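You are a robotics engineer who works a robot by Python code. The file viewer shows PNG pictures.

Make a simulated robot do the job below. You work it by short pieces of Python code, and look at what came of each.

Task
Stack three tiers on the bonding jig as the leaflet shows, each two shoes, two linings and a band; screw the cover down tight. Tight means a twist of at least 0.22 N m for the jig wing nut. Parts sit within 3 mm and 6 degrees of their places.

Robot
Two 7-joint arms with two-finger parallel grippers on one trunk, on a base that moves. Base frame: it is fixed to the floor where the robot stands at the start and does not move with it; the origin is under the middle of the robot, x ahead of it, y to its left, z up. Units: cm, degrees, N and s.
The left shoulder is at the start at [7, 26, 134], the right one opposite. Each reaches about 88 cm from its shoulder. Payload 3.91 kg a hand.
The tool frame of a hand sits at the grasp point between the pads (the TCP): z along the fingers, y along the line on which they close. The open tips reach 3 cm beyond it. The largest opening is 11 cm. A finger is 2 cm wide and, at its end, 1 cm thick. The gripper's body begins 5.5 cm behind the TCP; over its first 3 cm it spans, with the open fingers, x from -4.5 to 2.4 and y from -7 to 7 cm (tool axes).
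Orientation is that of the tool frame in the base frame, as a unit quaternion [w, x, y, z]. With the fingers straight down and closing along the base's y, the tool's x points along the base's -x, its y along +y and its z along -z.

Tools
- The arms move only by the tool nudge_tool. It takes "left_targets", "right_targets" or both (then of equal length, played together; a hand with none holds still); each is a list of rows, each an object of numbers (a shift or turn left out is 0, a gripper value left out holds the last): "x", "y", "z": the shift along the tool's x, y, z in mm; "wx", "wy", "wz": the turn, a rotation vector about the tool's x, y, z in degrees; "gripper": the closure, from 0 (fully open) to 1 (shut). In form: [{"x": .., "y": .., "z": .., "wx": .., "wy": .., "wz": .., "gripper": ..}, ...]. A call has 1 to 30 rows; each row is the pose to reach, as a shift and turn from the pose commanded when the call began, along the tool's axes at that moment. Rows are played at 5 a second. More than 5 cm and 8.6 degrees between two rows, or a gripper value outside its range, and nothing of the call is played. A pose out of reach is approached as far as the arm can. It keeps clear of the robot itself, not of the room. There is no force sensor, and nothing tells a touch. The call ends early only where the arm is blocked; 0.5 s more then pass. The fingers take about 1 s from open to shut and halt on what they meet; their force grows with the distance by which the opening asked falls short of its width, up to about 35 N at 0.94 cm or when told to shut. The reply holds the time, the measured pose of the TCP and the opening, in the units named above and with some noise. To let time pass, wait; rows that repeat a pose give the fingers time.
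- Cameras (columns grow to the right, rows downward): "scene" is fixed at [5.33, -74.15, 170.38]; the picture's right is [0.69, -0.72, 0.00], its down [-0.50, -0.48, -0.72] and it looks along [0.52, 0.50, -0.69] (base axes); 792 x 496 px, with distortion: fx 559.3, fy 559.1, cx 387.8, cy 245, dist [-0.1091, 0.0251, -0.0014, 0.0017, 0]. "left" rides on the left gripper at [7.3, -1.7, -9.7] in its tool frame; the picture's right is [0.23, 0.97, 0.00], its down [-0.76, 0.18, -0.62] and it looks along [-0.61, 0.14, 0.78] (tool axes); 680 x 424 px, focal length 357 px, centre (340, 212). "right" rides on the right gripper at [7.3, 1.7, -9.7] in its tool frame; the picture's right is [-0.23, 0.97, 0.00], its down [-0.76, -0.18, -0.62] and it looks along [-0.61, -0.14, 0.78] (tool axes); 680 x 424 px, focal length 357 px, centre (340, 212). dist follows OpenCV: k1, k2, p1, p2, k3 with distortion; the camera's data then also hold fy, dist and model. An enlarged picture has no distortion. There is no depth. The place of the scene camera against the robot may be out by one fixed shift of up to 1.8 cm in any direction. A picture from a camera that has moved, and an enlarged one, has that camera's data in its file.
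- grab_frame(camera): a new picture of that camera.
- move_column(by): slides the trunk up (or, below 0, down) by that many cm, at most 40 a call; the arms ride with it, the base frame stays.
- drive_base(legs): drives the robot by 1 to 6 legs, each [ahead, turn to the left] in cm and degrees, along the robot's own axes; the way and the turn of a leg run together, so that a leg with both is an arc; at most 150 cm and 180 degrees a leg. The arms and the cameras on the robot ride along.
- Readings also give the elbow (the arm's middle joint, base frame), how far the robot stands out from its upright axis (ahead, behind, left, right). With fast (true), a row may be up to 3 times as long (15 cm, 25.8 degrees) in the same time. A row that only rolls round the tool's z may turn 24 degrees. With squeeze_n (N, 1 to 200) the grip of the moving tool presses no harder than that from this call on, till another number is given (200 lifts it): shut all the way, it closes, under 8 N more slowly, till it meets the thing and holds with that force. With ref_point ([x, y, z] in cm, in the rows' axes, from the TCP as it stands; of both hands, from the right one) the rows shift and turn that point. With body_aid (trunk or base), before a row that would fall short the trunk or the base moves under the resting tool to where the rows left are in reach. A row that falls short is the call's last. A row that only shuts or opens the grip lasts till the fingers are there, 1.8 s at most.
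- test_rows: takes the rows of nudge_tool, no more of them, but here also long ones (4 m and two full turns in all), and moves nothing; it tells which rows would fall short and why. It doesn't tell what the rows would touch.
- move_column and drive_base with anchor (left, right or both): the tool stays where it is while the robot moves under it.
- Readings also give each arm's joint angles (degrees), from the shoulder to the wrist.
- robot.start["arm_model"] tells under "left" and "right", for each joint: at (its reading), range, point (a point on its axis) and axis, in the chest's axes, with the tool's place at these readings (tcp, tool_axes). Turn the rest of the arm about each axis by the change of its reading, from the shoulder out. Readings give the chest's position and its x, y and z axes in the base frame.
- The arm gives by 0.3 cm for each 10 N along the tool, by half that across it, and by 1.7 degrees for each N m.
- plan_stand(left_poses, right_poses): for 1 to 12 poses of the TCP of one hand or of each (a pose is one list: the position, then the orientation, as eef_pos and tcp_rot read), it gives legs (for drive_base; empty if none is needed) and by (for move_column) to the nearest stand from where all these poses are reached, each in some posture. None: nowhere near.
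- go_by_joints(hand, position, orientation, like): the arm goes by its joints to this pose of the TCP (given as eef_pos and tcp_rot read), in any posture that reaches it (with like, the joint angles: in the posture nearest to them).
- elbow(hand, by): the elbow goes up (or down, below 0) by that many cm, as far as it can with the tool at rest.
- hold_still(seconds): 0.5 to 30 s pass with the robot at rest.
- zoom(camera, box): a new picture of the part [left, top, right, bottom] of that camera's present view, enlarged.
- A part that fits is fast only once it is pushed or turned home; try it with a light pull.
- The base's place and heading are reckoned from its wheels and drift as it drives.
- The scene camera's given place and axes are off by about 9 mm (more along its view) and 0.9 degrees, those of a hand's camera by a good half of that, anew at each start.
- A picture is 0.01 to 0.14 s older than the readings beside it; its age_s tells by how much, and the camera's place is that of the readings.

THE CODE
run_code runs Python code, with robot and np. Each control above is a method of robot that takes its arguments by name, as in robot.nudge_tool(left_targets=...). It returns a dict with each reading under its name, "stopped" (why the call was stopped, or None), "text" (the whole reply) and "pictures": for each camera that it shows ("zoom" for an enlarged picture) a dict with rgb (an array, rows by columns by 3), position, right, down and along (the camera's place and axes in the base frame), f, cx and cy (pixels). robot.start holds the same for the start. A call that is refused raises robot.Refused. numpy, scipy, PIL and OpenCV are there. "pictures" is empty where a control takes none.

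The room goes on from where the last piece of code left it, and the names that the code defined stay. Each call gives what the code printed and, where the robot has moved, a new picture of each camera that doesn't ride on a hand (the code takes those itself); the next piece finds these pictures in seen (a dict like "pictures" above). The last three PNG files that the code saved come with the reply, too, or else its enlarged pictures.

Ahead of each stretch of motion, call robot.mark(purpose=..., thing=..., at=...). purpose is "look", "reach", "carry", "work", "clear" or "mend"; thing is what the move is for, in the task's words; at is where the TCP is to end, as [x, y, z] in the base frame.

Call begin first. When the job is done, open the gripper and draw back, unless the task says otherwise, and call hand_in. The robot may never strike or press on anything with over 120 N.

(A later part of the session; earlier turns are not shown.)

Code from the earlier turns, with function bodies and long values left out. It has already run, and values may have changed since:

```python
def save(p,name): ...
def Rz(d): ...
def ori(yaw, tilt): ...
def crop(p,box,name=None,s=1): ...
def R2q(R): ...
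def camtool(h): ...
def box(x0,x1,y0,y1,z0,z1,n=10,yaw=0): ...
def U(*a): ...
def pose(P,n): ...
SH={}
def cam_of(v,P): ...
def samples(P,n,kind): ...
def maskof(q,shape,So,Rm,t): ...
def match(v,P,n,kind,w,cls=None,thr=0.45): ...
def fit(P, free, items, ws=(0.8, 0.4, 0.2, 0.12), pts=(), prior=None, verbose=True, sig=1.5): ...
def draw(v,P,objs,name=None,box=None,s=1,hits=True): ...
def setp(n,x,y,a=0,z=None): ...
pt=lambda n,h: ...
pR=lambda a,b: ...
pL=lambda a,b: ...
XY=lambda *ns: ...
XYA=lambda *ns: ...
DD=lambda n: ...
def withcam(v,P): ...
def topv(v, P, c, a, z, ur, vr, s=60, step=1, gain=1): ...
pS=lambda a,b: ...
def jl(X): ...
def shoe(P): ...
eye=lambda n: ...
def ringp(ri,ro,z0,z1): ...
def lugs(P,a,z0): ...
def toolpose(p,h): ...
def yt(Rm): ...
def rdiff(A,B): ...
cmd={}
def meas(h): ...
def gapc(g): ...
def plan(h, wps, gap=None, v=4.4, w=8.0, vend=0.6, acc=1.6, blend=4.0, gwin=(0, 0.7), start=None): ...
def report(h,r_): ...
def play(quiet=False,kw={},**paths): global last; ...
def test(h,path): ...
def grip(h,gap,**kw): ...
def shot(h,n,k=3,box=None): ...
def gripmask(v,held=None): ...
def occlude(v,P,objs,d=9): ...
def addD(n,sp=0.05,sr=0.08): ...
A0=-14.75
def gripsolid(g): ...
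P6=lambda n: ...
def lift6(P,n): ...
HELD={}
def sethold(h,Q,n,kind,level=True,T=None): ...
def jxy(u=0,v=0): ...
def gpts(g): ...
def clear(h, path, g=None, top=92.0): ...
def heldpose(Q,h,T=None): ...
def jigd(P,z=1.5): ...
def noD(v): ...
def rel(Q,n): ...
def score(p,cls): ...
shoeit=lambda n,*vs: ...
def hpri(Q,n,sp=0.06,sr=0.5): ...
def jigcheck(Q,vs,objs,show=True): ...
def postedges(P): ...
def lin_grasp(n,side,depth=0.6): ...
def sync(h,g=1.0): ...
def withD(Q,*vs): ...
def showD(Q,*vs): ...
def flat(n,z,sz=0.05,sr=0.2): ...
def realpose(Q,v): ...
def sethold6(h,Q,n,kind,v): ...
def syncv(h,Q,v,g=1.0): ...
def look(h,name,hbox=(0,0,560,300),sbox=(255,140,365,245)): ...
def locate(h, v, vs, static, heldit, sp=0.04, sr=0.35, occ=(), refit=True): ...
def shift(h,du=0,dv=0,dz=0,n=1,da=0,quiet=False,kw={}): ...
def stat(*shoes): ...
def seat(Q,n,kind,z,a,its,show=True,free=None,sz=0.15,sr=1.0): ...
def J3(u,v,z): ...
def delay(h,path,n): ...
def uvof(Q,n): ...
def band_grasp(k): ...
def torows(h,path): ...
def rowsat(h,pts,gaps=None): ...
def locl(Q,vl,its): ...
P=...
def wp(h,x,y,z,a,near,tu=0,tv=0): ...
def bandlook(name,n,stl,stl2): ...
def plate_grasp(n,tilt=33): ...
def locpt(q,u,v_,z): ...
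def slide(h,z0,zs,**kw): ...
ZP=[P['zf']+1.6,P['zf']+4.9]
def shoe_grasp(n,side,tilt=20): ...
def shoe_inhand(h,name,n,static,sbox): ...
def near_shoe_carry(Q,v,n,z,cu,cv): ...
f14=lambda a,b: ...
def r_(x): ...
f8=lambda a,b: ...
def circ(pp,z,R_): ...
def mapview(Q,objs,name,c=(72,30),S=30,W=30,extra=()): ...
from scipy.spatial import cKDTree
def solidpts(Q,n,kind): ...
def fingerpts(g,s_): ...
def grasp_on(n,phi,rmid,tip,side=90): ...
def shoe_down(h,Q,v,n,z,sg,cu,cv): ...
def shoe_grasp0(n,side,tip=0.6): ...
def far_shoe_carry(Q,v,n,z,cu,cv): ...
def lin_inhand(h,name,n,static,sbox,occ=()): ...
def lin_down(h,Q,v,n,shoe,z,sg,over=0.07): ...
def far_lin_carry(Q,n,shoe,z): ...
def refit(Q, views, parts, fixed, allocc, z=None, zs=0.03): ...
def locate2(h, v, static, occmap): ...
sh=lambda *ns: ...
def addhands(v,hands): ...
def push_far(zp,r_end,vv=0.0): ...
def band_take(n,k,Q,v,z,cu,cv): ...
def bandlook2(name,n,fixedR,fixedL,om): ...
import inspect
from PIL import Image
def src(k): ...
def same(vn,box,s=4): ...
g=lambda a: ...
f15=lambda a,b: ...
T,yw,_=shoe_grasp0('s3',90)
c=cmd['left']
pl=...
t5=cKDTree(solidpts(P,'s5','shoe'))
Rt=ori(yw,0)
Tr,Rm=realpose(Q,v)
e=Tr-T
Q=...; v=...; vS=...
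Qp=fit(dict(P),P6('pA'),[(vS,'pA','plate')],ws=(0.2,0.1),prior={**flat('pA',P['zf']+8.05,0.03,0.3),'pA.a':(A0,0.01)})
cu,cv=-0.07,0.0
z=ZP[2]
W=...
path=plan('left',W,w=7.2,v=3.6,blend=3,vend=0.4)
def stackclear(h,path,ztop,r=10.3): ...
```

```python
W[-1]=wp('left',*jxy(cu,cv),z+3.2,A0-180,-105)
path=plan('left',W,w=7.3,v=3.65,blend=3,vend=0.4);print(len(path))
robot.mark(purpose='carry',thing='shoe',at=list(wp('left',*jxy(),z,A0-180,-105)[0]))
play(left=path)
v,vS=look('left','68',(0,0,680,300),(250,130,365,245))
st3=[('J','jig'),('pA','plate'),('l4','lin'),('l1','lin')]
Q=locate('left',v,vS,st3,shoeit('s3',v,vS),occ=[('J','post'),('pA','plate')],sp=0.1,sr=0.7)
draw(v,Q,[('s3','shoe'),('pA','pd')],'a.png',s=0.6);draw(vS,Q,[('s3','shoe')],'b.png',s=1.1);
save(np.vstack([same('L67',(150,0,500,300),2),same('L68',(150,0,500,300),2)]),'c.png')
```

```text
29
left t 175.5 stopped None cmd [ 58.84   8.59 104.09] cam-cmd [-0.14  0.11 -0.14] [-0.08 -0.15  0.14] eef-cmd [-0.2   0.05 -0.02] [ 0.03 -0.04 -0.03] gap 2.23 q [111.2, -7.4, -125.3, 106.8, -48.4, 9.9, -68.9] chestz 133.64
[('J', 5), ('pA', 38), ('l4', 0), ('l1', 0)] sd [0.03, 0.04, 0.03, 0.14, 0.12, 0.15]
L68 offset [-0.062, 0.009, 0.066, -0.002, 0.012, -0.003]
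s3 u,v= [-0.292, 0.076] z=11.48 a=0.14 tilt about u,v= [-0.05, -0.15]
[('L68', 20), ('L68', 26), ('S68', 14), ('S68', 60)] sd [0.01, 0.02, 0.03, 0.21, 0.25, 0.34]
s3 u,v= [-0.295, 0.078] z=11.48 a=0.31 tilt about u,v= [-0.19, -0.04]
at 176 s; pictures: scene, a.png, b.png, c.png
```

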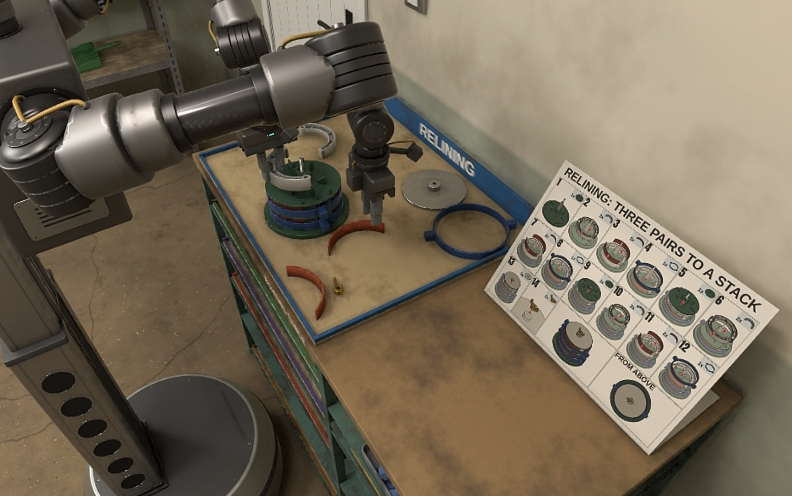

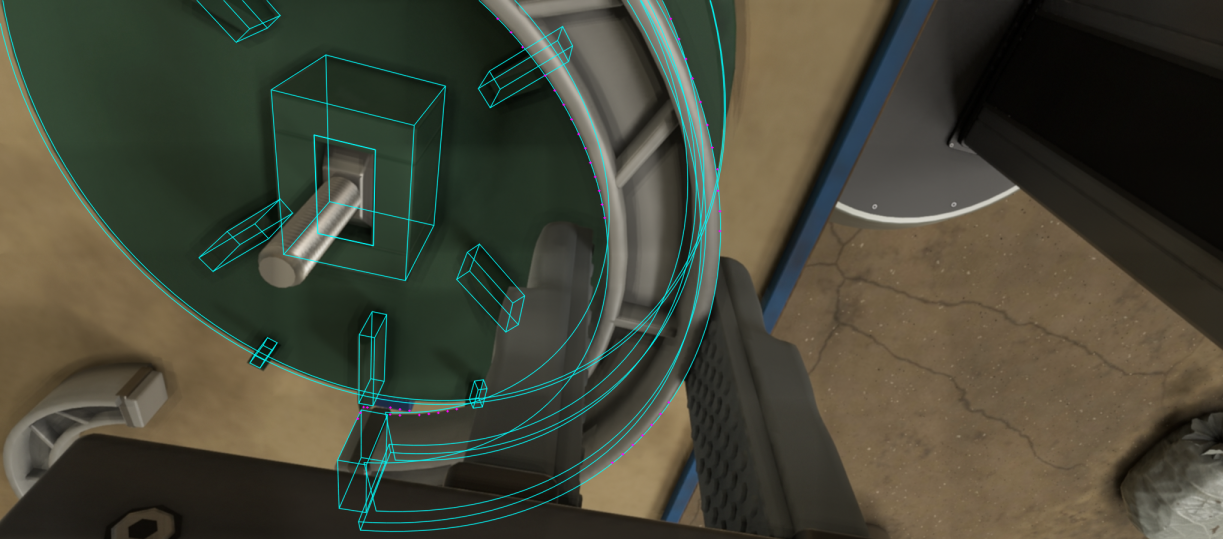

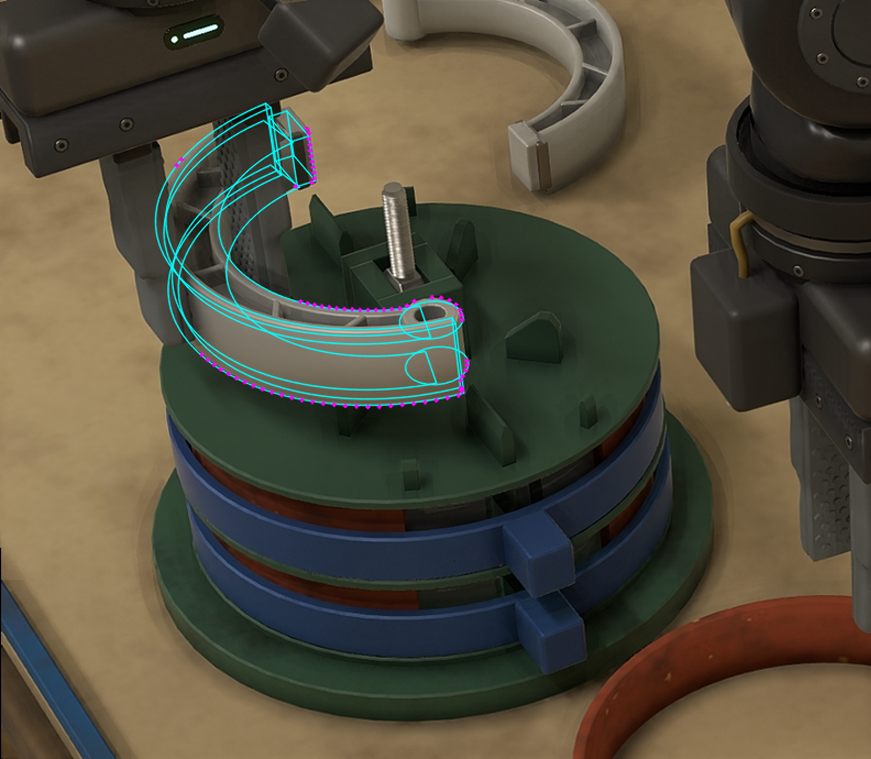

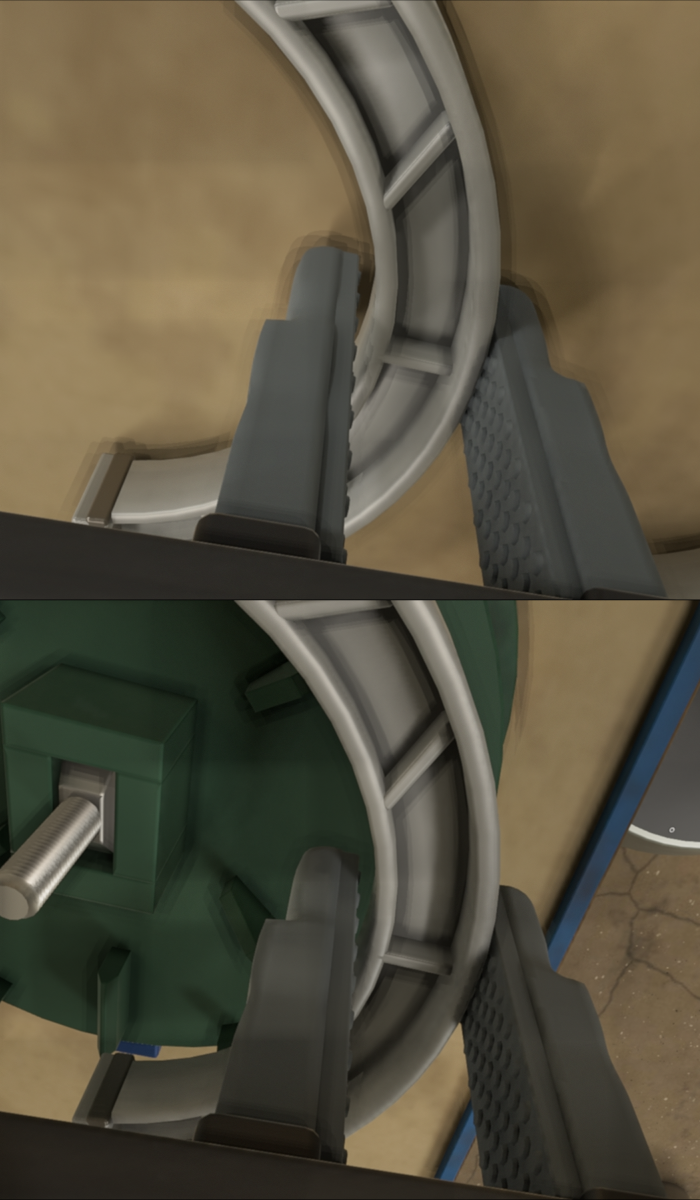

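```python
shoe_down('left',Q,v,'s3',ZP[2],-1,-0.07,0.0)
v,vS=look('left','69',(0,0,680,300),(250,130,365,245))
Q=locate('left',v,vS,[('J','jig'),('pA','plate'),('s5','shoe')],shoeit('s3',v,vS),occ=[('J','post'),('pA','plate')],sp=0.1,sr=0.7)
crop(v['p'],[0,0,1500,900],'a.png',0.6);crop(vS['p'],[0,0,2000,2000],'b.png',1.1);
```

```text
left real-cmd [-0.21  0.12 -0.08] [-0.09 -0.13  0.14]
left t 176.9 stopped None cmd [ 58.89   8.59 100.92] cam-cmd [ 0.1   0.12 -0.08] [ 0.1  -0.1  -0.18] eef-cmd [0.16 0.12 0.01] [-0.02 -0.15 -0.27] gap 2.23 q [105.4, -7.2, -124.7, 103.9, -51.6, 6.4, -71.9] chestz 133.59
[('J', 4), ('pA', 20), ('s5', 0)] sd [0.02, 0.06, 0.03, 0.15, 0.13, 0.15]
L69 offset [-0.085, 0.007, 0.059, 0.001, -0.066, -0.007]
s3 u,v= [-0.031, 0.116] z=8.38 a=-0.19 tilt about u,v= [0.14, -0.14]
[('L69', 7), ('L69', 32), ('S69', 4), ('S69', 57)] sd [0.01, 0.02, 0.03, 0.31, 0.24, 0.34]
s3 u,v= [-0.002, 0.07] z=8.45 a=-0.51 tilt about u,v= [0.01, -0.22]
at 177 s; pictures: scene, a.png, b.png
```

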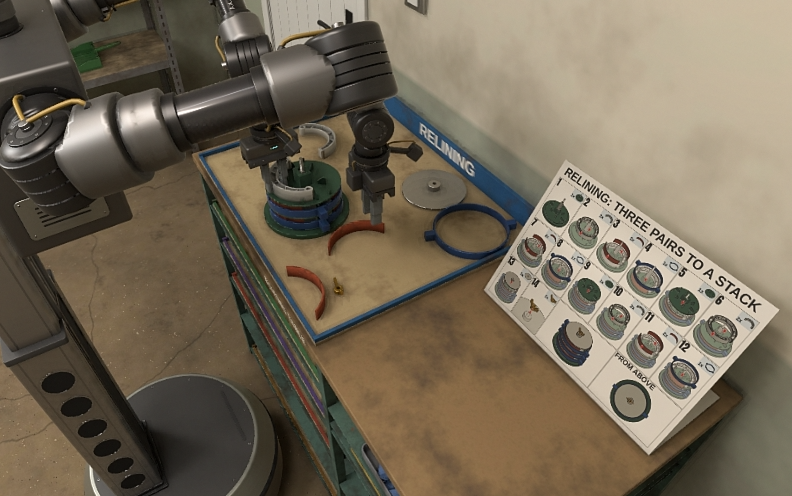

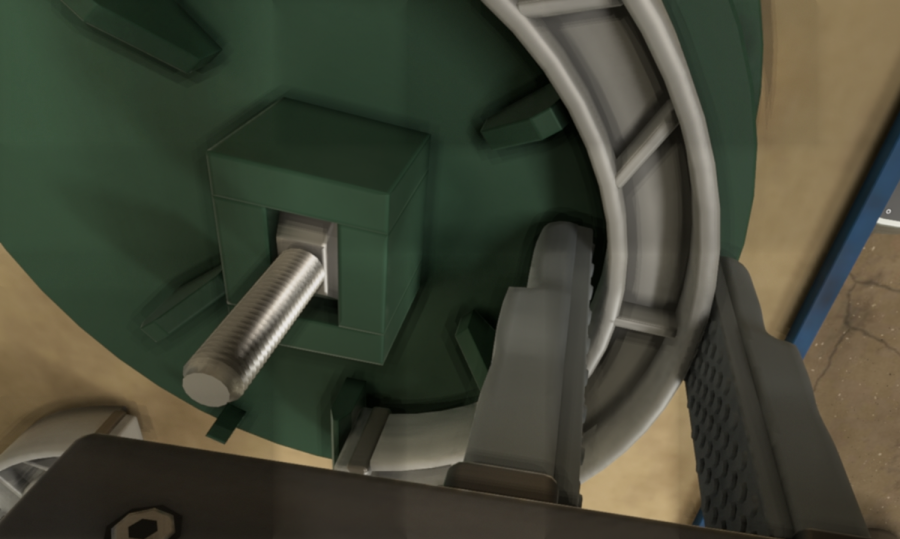

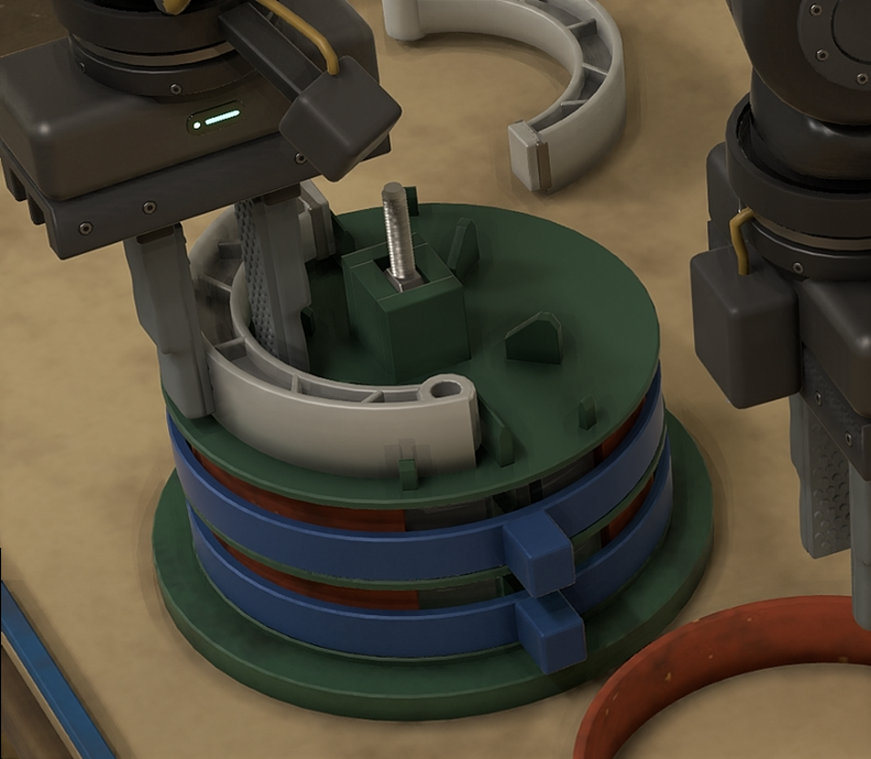

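```python
Q['s3.z']=ZP[2];Q['s3.rx']=Q['s3.ry']=0
for k in P6('s3'):P[k]=Q[k]
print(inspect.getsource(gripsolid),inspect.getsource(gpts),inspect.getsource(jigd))
def edgepts(Q,n,kind):
    Rm,t=pose(Q,n);return np.vstack(SH[kind](Q)[1])@Rm.T+t
def densehand(g):
    o=[]
    for poly,z0,z1 in gripsolid(g):
        pp=np.vstack([np.linspace(poly[i],poly[(i+1)%len(poly)],12) for i in range(len(poly))])
        for z in np.linspace(z0,z1,10):o.append(np.c_[pp,np.full(len(pp),z)])
    return np.vstack(o)
obs={'s3':solidpts(P,'s3','shoe'),'pA':edgepts(P,'pA','pd')+[0,0,0.35],'b1':edgepts(P,'b1','band'),'b2':edgepts(P,'b2','band'),'J':edgepts(P,'J','jig')}
Rm4,t4=pose(P,'l4')
for phi in(0,-5,-10):
    T=t4+Rm4@(Rz(phi)@[7.63,0,P['l.h']-0.55+3]);Rt=ori(P['l4.a']+phi-90,0);X=densehand(2.2)@Rt.T+T
    print(phi,{k:round(cKDTree(o).query(X)[0].min(),2) for k,o in obs.items()})
Image.fromarray(np.zeros((8,8,3),np.uint8)).save('x.png')
```

```text
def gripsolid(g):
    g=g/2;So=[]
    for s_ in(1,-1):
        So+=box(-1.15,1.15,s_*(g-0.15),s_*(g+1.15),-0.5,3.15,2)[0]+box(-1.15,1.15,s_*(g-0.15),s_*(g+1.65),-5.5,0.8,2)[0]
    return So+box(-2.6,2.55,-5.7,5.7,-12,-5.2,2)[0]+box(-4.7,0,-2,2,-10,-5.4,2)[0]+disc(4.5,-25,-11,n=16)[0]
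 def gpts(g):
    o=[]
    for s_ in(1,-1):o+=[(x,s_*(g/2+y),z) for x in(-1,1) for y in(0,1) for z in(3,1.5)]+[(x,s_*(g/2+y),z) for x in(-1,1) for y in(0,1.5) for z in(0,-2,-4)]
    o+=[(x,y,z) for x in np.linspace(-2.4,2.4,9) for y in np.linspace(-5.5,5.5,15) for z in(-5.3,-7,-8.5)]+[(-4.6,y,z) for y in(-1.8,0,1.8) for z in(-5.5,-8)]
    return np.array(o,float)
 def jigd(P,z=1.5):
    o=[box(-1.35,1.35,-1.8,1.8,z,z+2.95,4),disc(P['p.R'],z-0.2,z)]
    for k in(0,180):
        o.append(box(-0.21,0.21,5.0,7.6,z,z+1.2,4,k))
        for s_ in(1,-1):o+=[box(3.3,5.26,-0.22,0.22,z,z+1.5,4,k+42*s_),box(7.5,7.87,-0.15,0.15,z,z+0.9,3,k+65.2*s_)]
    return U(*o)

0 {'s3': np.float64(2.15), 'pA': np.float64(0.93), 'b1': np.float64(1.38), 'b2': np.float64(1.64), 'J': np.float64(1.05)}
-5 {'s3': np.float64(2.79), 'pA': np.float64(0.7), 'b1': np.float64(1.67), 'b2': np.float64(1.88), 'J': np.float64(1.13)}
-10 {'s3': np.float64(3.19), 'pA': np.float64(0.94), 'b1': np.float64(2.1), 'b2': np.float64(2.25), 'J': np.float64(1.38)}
at 177 s; pictures: x.png
```

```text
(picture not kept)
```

```python
robot.mark(purpose='clear',thing='shoe',at=list(cmd['left']['T']+[0,0,6]))
grip('left',3.5);HELD.pop('left');syncv('left',Q,v,0.4)
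T,yw,_=shoe_grasp0('s5',-90);c=cmd['left'];print(T,yw)
pl=plan('left',[(c['T']+Rz(A0)@[-0.3,0,5.5],c['yaw'],0),(J3(-3,11,106.5),c['yaw'],0),(T+[0,0,9],yw,0),(T+[0,0,3.5],yw,0),(T,yw,0)],gap=4.0,gwin=(0.3,0.7),blend=2.5,vend=0.4);clear('left',pl);test('left',pl)
T2,y2,_=lin_grasp('l4',-90,0.55);print(T2,y2)
pr=plan('right',[(T2+Rz(A0)@[0,-0.6,3.5],y2,0),(T2+[0,0,1.8],y2,0),(T2,y2,0)],gap=2.2,gwin=(0,0.5),blend=1.5,v=3.0,vend=0.35);clear('right',pr);test('right',pr)
def armpts(h,T,Rm):
    cam=np.array([(x,y+camtool(h)[0][1],z) for x in(5.5,9.5) for y in(-2.2,2.2) for z in(-8,-12)]);ring=np.array([(6*np.cos(a),6*np.sin(a),z) for a in np.linspace(0,6.28,12) for z in np.arange(-12,-40,-3)])
    X=np.vstack([gpts(3),cam,ring])
    if h in HELD:H=HELD[h];X=np.vstack([X,(np.vstack(SH[H['kind']](P)[1])@H['R'].T+H['t'])[::5]])
    return X@Rm.T+T
def hands(pl,pr):
    n=max(len(pl),len(pr));pl=list(pl)+[pl[-1]]*(n-len(pl));pr=list(pr)+[pr[-1]]*(n-len(pr))
    print('hand-hand',[round(float(cKDTree(armpts('left',a[0],a[1])).query(armpts('right',b[0],b[1]))[0].min()),1) for a,b in zip(pl,pr)])
hands(pl,delay('right',pr,len(pl)))
Image.fromarray(np.zeros((8,8,3),np.uint8)).save('x.png')
```

```text
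left t 177.7 stopped None cmd [ 58.89   8.59 100.92] cam-cmd [0.15 0.12 0.09] [ 0.19 -0.17 -0.08] eef-cmd [0.14 0.09 0.  ] [ 0.21 -0.26 -0.27] gap 3.46 q [105.4, -7.3, -124.7, 103.9, -51.7, 6.4, -71.9] chestz 133.49
left real-cmd [ 0.01  0.13 -0.02] [ 0.1  -0.17 -0.19]
[88.49 25.64 92.65] -104.66110652992488
hand-post [2.6, 3.2, 3.3, 6.2, 9.5, 10.6, 11.4, 13.5, 16.4, 19.7, 22.5, 22.2, 21.8, 21.6, 21.6]
hand z [99.3, 102.2, 103.4, 103.5, 103.3, 102.6, 101.8, 101.0, 100.2, 99.4, 97.8, 94.6, 92.1, 90.5, 89.6]
15 rows: every row is in reach
[66.26 -5.61 94.15] -14.067405098278428
hand-post [13.5, 10.8, 8.2, 6.0, 5.5, 5.5]
hand z [98.2, 96.9, 95.4, 93.6, 91.9, 91.1]
6 rows: every row is in reach
hand-hand [7.5, 7.8, 10.1, 13.4, 16.2, 18.0, 20.2, 22.3, 24.9, 26.5, 26.9, 25.1, 23.7, 23.5, 23.5]
at 178 s; pictures: scene, x.png
```

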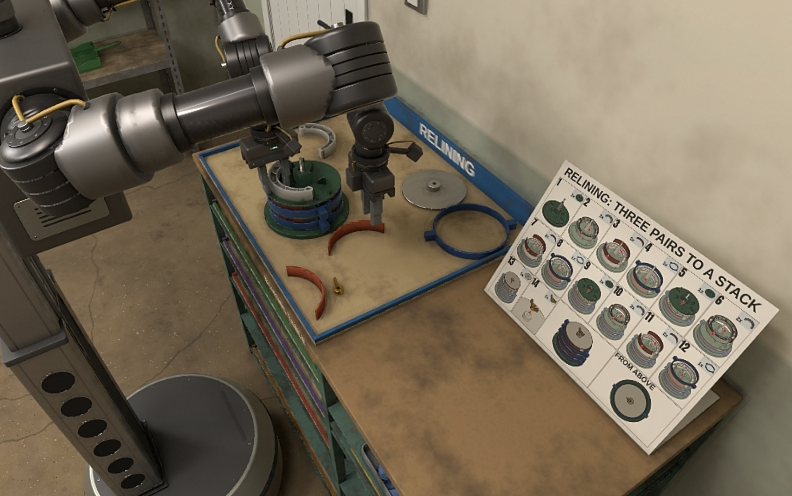

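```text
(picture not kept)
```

```python
robot.mark(purpose='reach',thing='shoe',at=list(T))
play(left=pl,right=delay('right',pr,len(pl)))
vr=gripmask(shot('right','R70',3,[0,0,680,300]));Qr=locate('right',vr,None,[('l4','lin'),('J','jig'),('l1','lin')],[],occ=[('pA','plate'),('b1','band'),('b2','band')])
Tr,Rm=realpose(Qr,vr);dep=P['zf']+P['l.h']-(Tr[2]-3);print('real-cmd',Tr-cmd['right']['T'],rdiff(Rm,cmd['right']['R']),'tip depth',dep)
v=gripmask(shot('left','L70',3,[0,0,680,300]));Q=locate('left',v,None,[('s5','shoe')],[]);Tl,Rm=realpose(Q,v);e=Tl-T;print('real-target',e,rdiff(Rm,ori(yw,0)))
draw(v,Q,[('s5','shoe')],'a.png',s=0.5);draw(vr,Qr,[('l4','lin'),('J','jig')],'b.png',s=0.6);
```

```text
left t 181.2 stopped None cmd [88.49 25.64 92.65] cam-cmd [ 0.04 -0.1   0.13] [ 0.02 -0.05 -0.16] eef-cmd [-0.04 -0.11  0.2 ] [-0.09 -0.07 -0.2 ] gap 3.96 q [84.7, 4.3, -133.5, 35.1, -56.5, 30.7, -138.7] chestz 133.43
right t 181.2 stopped None cmd [66.26 -5.61 94.15] cam-cmd [-0.07  0.07  0.07] [-0.13  0.4  -0.14] eef-cmd [ 0.03  0.09 -0.22] [-0.19  0.37  0.04] gap 2.18 q [93.6, 8.7, -127.1, 86.5, -54.0, 6.0, -11.2] chestz 133.43
[('l4', 56), ('J', 18), ('l1', 0)] sd [0.02, 0.02, 0.06, 0.13, 0.14, 0.08]
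R70 offset [0.088, -0.069, -0.084, -0.078, 0.033, 0.05]
real-cmd [ 0.02  0.   -0.01] [-0.2   0.44 -0.09] tip depth 0.5618731084838515
[('s5', 75)] sd [0.01, 0.02, 0.03, 0.14, 0.14, 0.15]
L70 offset [0.001, -0.1, 0.007, -0.073, 0.001, 0.032]
real-target [ 0.04 -0.2   0.13] [-0.05 -0.05 -0.13]
at 181 s; pictures: scene, a.png, b.png
```

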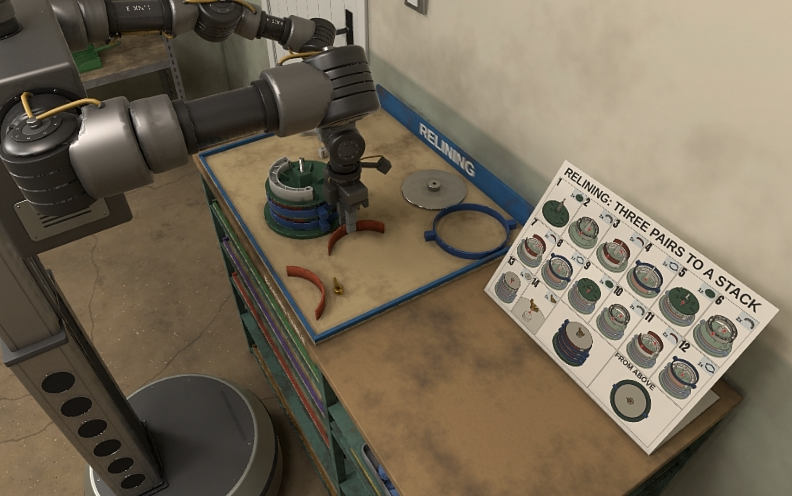

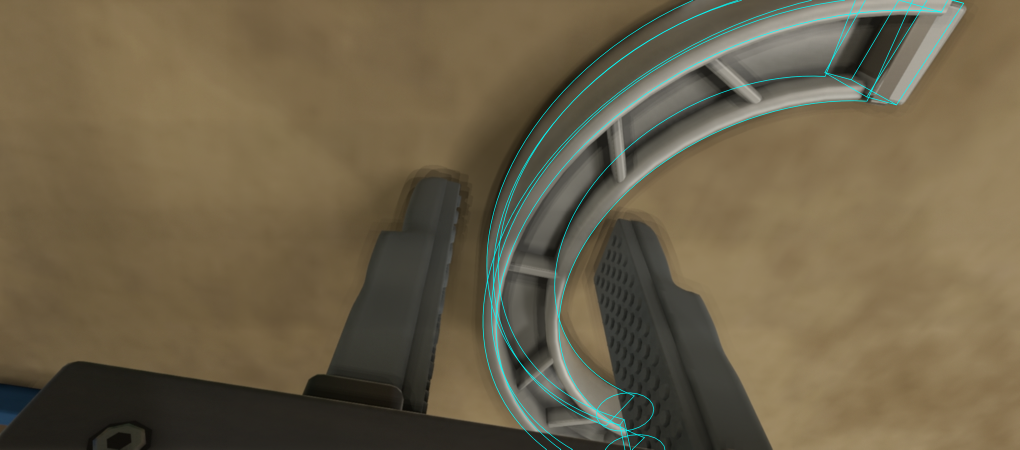

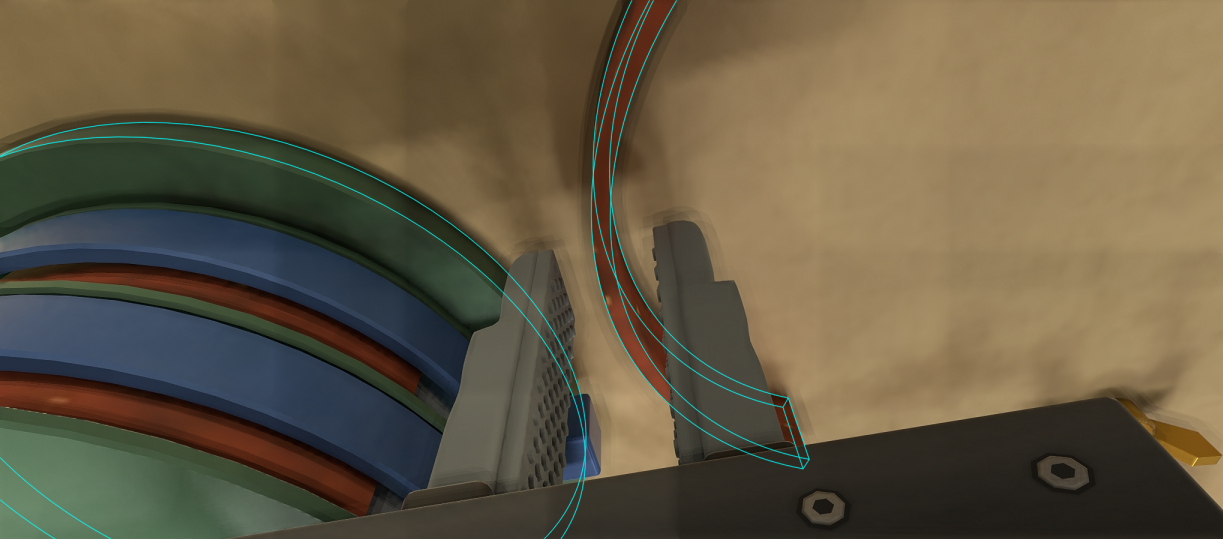

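```python
cl,cr=cmd['left'],cmd['right'];Q70=Q
play(left=[(cl['T'],cl['R'],cl['yaw'],1.0)],right=[(cr['T'],cr['R'],cr['yaw'],1.0)])
v=gripmask(shot('left','L71',3,[0,0,680,300]));Q=withD(P,v);Q.update(dict(zip(DD('L71'),[Q70[k] for k in DD('L70')])));Q=lift6(Q,'s5')
Q=fit(Q,P6('s5'),shoeit('s5',v),ws=(0.4,0.2,0.1),prior={**hpri(Q,'s5',0.3,3),**flat('s5',P['zf'],0.03,0.3)});rel(Q,'s5');rel(P,'s5')
sethold6('left',Q,'s5','shoe',v);syncv('left',Q,v,0.3);print(HELD['left']['t'])
draw(v,Q,[('s5','shoe')],'a.png',s=0.5)
Qr,vr,vS=lin_inhand('right','71','l4',[('J','jig')],(290,200,400,280),occ=[('pA','plate'),('b1','band'),('b2','band')])
draw(vr,Qr,[('l4','lin')],'b.png',s=0.5);draw(vS,Qr,[('l4','lin')],'c.png',s=0.8);
```

```text
left t 182.0 stopped None cmd [88.49 25.64 92.65] cam-cmd [ 0.05 -0.1   0.11] [ 0.05 -0.   -0.15] eef-cmd [-0.03 -0.11  0.18] [ 0.   0.  -0.2] gap 2.27 q [84.7, 4.3, -133.5, 35.1, -56.6, 30.7, -138.7] chestz 133.42
right t 182.0 stopped None cmd [66.26 -5.61 94.15] cam-cmd [-0.03  0.06  0.04] [-0.1   0.38 -0.14] eef-cmd [ 0.07  0.08 -0.25] [-0.19  0.37  0.04] gap 0.42 q [93.6, 8.7, -127.1, 86.4, -54.0, 5.9, -11.2] chestz 133.42
L71:s5 n46 m0.3 | L71:s5 n0 m0.0
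s5.x=82.523(0.018), s5.y=26.943(0.019), s5.z=89.044(0.028), s5.a=-13.659(0.279), s5.rx=0.093(0.247), s5.ry=0.005(0.254)
s5 u,v= [11.864, 23.766] z=-0.00 a=1.09 tilt about u,v= [0.09, 0.03]
s5 u,v= [11.711, 24.017] z=0.00 a=0.09 tilt about u,v= [0.0, 0.0]
left real-cmd [ 0.05 -0.2   0.12] [-0.02 -0.   -0.11]
[0.08 6.2  3.72]
[('J', 19)] sd [0.04, 0.04, 0.07, 0.15, 0.15, 0.14]
R71 offset [0.06, -0.079, -0.047, -0.039, -0.008, -0.04]
[43, 132]
l4 u,v= [4.473, -19.494] z=0.03 a=-89.49 tilt about u,v= [0.0, -0.08]
l4 u,v= [4.516, -19.487] z=0.00 a=-89.32 tilt about u,v= [0.0, 0.0]
right real-cmd [ 0.03 -0.02 -0.01] [-0.14  0.37 -0.18]
in hand [-0.02  7.6   5.1 ] depth 0.55
at 182 s; pictures: scene, a.png, b.png, c.png
```

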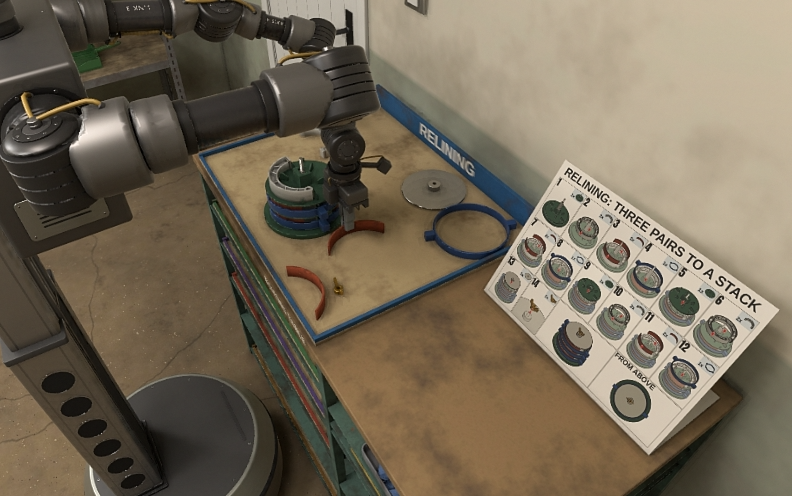

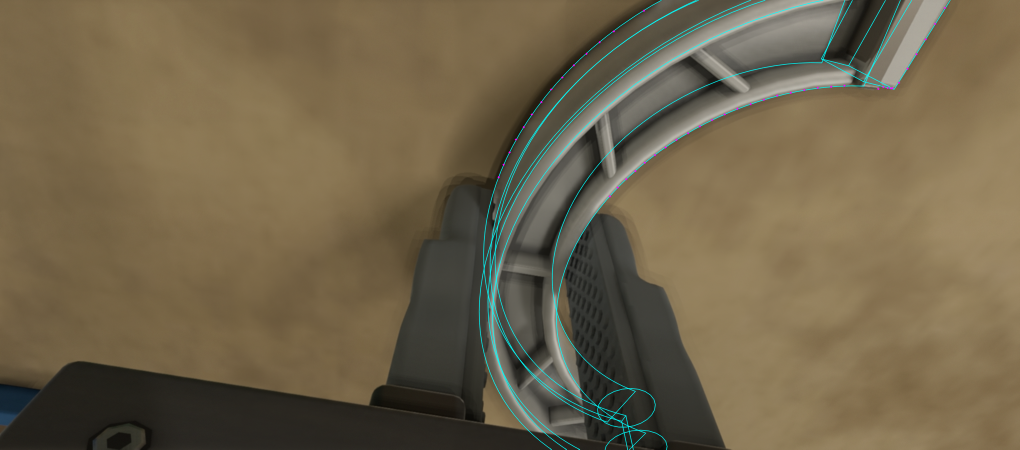

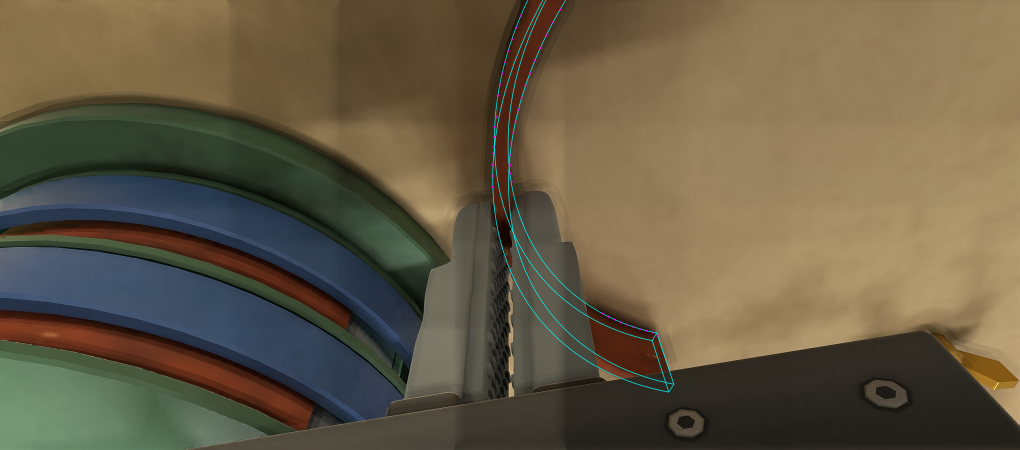

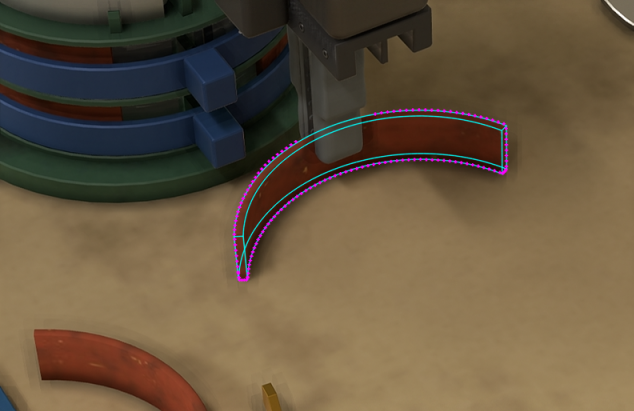

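```python
for k in P6('s5'):P[k]=Q[k]
for k in P6('l4'):P[k]=Qr[k]
z=ZP[2];cu,cv=-0.07,0.0
WL=[wp('left',Q['s5.x'],Q['s5.y'],z+3.0,Q['s5.a'],-105),wp('left',*jxy(4.5,11),z+4.4,A0,-105),wp('left',*jxy(2.4,0),z+4.3,A0,-105),wp('left',*jxy(cu+0.05,cv),z+3.4,A0,-105)]
pl=plan('left',WL,w=7,v=3.3,blend=2.5,vend=0.4);clear('left',pl,2.3);test('left',pl);stackclear('left',pl,z+3.0)
u4,v4=uvof(P,'l4')
WR=[wp('right',*jxy(u4,v4-1.2),P['zf']+5,P['l4.a'],-14),wp('right',*jxy(u4-1.5,v4-2),z+4.4,P['l4.a']+12,0),wp('right',*jxy(-6.8,-11.6),z+4.5,A0+160,55)]
pr=plan('right',WR,w=6.5,v=3.3,blend=2.5,vend=0.5);clear('right',pr,0.4);test('right',pr);stackclear('right',pr,z+3.0)
n=len(pr);hands(delay('left',pl,n),pr)
test('right',plan('right',WR+[wp('right',*jxy(-1.5,0),z+4,A0+180,75),wp('right',*jxy(0,0),z+0.7,A0+180,75)]))
Image.fromarray(np.zeros((8,8,3),np.uint8)).save('x.png')
```

```text
hand-post [21.6, 22.1, 22.8, 23.1, 20.9, 18.5, 16.1, 13.4, 10.9, 8.4, 6.6, 5.5, 4.0, 3.2]
part-post [19.5, 19.5, 19.5, 18.9, 16.0, 12.9, 9.8, 6.8, 4.4, 3.4, 3.4, 4.6, 4.5, 4.3]
part z [90.5, 93.4, 96.7, 99.7, 100.7, 101.0, 101.3, 101.6, 101.8, 101.7, 101.7, 101.6, 101.1, 100.8]
14 rows: every row is in reach
part-stack [10.4, 10.4, 10.4, 9.8, 6.9, 3.9, 1.3, 1.2, 1.4, 1.4, 1.3, 1.2, 0.7, 0.4]
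hand-post [5.9, 7.2, 8.3, 10.1, 11.3, 11.0, 10.9, 10.9, 11.1, 11.7, 12.0, 12.0, 12.4, 12.8, 13.2]
part-post [11.3, 12.0, 12.3, 12.6, 12.4, 11.6, 10.6, 9.6, 8.6, 7.6, 6.7, 6.3, 6.8, 7.4, 7.8]
part z [90.5, 93.4, 96.5, 99.5, 101.7, 101.8, 101.8, 101.8, 101.8, 101.8, 101.9, 101.9, 101.9, 101.9, 101.9]
15 rows: every row is in reach
part-stack [2.2, 2.8, 3.2, 3.4, 3.5, 2.7, 2.0, 1.5, 1.4, 1.5, 1.5, 1.5, 1.5, 1.5, 1.5]
hand-hand [23.7, 24.3, 25.2, 26.2, 25.9, 22.2, 18.5, 15.3, 12.8, 10.5, 8.8, 7.7, 7.8, 7.8, 7.6]
16 rows: every row is in reach
at 182 s; pictures: scene, x.png
```

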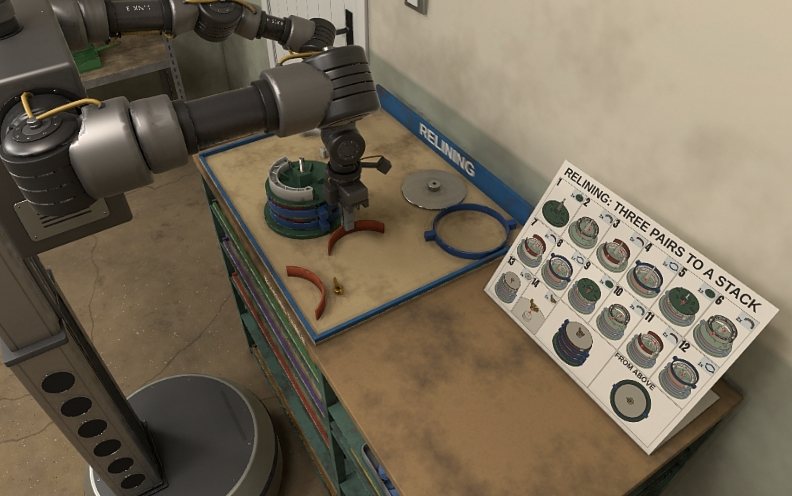

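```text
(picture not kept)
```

```python
robot.mark(purpose='carry',thing='shoe',at=list(wp('left',*jxy(),z,A0,-105)[0]))
play(left=delay('left',pl,len(pr)+1),right=pr)
v,vS=look('left','72',(0,0,680,300),(250,130,365,245));vr=gripmask(shot('right','R72',3,[0,0,680,300]))
Q=locate('left',v,vS,[('J','jig'),('pA','plate')]+sh('s3'),shoeit('s5',v,vS),occ=[('J','post'),('s3','shoe')],sp=0.1,sr=0.7)
draw(v,Q,[('s5','shoe'),('pA','pd')],'a.png',s=0.6);draw(vS,Q,[('s5','shoe')],'b.png',s=1.0);
save(np.vstack([np.hstack([same(a,(150,0,560,300),1.5) for a in('L71','L72')]),np.hstack([same(a,(150,0,560,300),1.5) for a in('R71','R72')])]),'c.png')
```

```text
left t 185.7 stopped None cmd [ 70.96   5.38 104.51] cam-cmd [-0.02  0.05 -0.04] [-0.07 -0.28  0.28] eef-cmd [-0.15  0.    0.02] [ 0.07 -0.32  0.18] gap 2.27 q [98.0, -5.1, -111.5, 72.2, -70.8, 14.0, -103.7] chestz 133.52
right t 185.7 stopped None cmd [ 49.24   1.89 106.96] cam-cmd [-0.15 -0.11 -0.04] [-0.05 -0.18 -0.01] eef-cmd [-0.05  0.05 -0.23] [-0.04 -0.31  0.2 ] gap 0.42 q [112.0, 5.2, -118.4, 132.7, -56.8, -0.3, -37.2] chestz 133.52
[('J', 18), ('pA', 6), ('s3', 34), ('s3', 24)] sd [0.02, 0.03, 0.02, 0.13, 0.11, 0.15]
L72 offset [-0.053, -0.033, 0.011, -0.025, 0.005, 0.017]
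s5 u,v= [-0.075, -0.034] z=11.68 a=0.30 tilt about u,v= [-0.03, -0.29]
[('L72', 0), ('L72', 34), ('S72', 58), ('S72', 49)] sd [0.02, 0.02, 0.04, 0.22, 0.18, 0.37]
s5 u,v= [-0.025, -0.027] z=11.78 a=1.29 tilt about u,v= [0.31, -0.63]
at 186 s; pictures: scene, a.png, b.png, c.png
```

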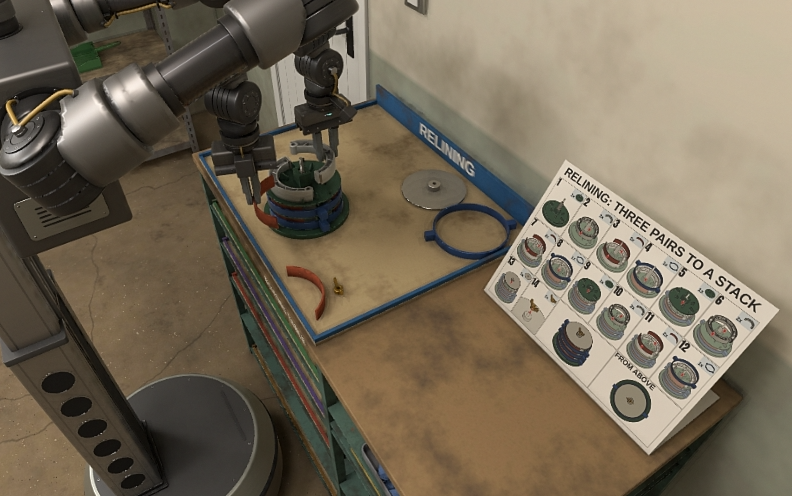

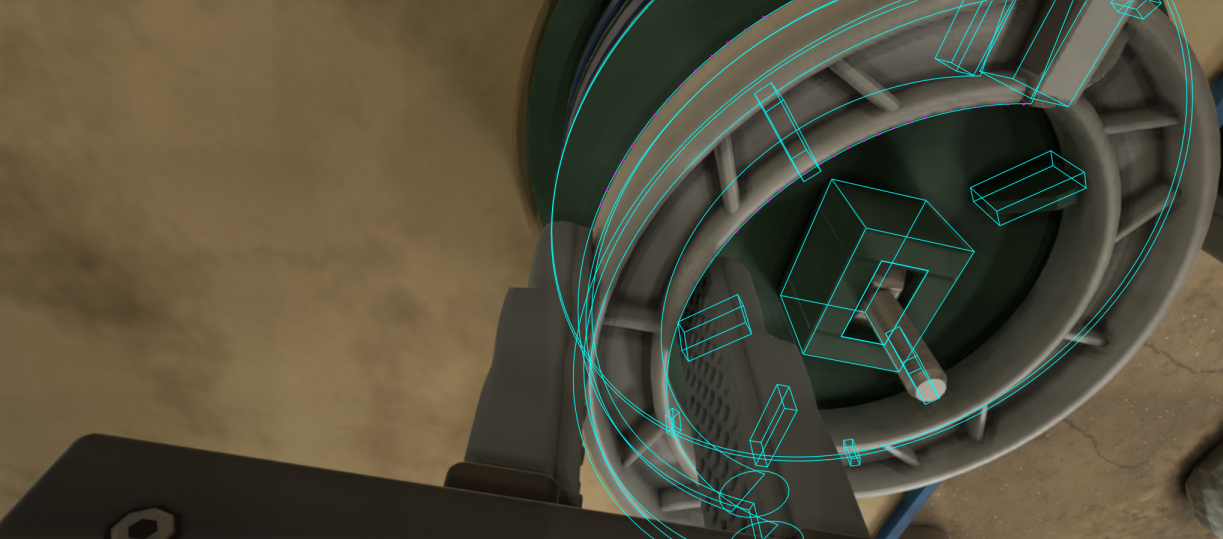

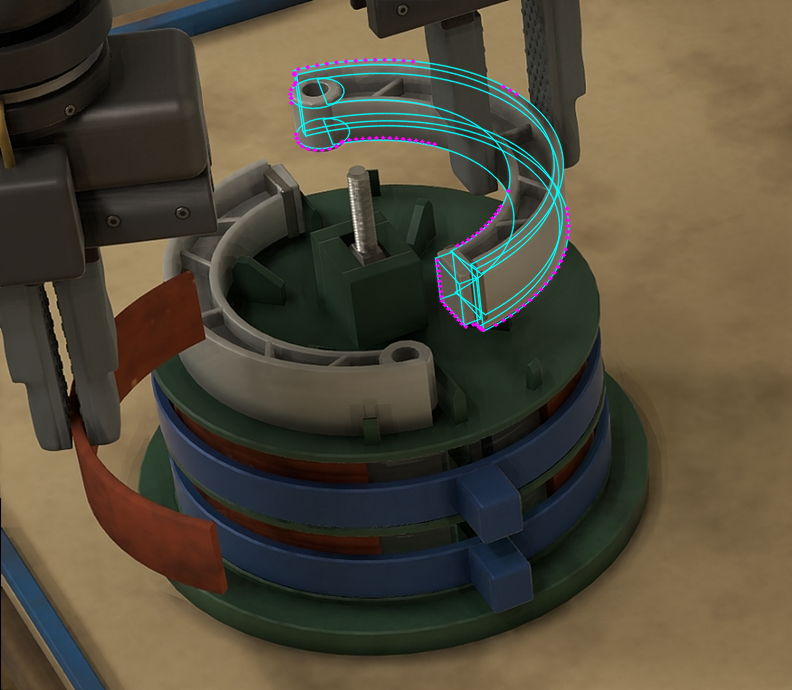

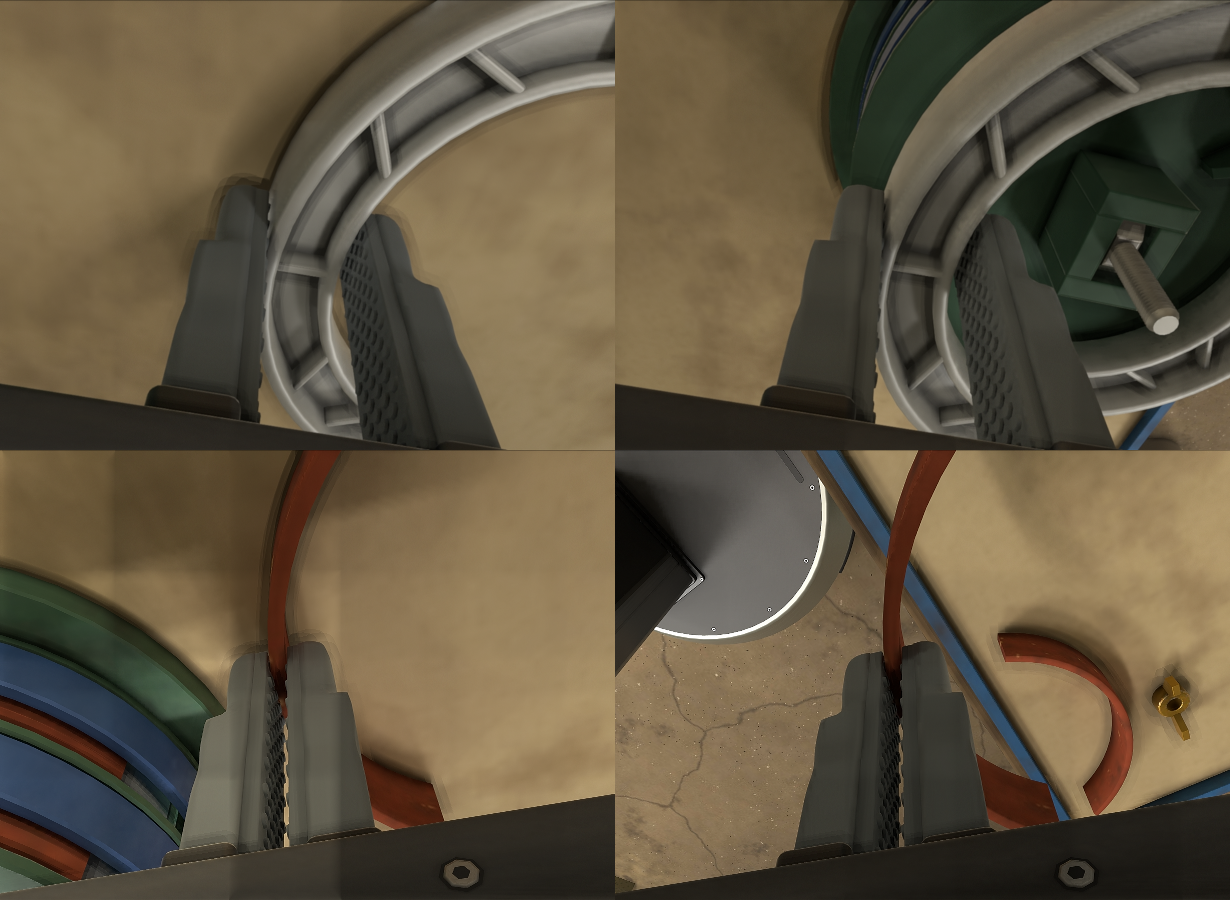

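```python
Q['s5.a']-=0.3
shoe_down('left',Q,v,'s5',ZP[2],1,-0.06,0.0)
v,vS=look('left','73',(0,0,680,300),(250,130,365,245))
Q=locate('left',v,vS,[('J','jig'),('pA','plate')]+sh('s3'),shoeit('s5',v,vS),occ=[('J','post'),('s3','shoe')],sp=0.1,sr=0.7)
crop(v['p'],[700,0,2100,900],'a.png',0.6);crop(vS['p'],[0,0,2000,2000],'b.png',1.1);
```

```text
left real-cmd [-0.07  0.02 -0.03] [-0.1  -0.27  0.3 ]
left t 187.1 stopped None cmd [ 70.83   5.35 101.01] cam-cmd [0.16 0.01 0.05] [ 0.29  0.01 -0.14] eef-cmd [ 0.07 -0.01  0.05] [ 0.33 -0.01 -0.27] gap 2.27 q [94.6, -6.1, -113.7, 69.3, -68.6, 13.0, -106.1] chestz 133.52
[('J', 20), ('pA', 4), ('s3', 9), ('s3', 12)] sd [0.02, 0.03, 0.02, 0.13, 0.11, 0.15]
L73 offset [-0.09, -0.056, -0.002, -0.02, 0.0, 0.03]
s5 u,v= [-0.038, 0.004] z=8.44 a=-0.11 tilt about u,v= [0.26, 0.08]
[('L73', 0), ('L73', 31), ('S73', 24), ('S73', 58)] sd [0.02, 0.02, 0.04, 0.24, 0.21, 0.38]
s5 u,v= [-0.045, 0.002] z=8.42 a=0.40 tilt about u,v= [0.07, 0.14]
at 187 s; pictures: scene, a.png, b.png
```

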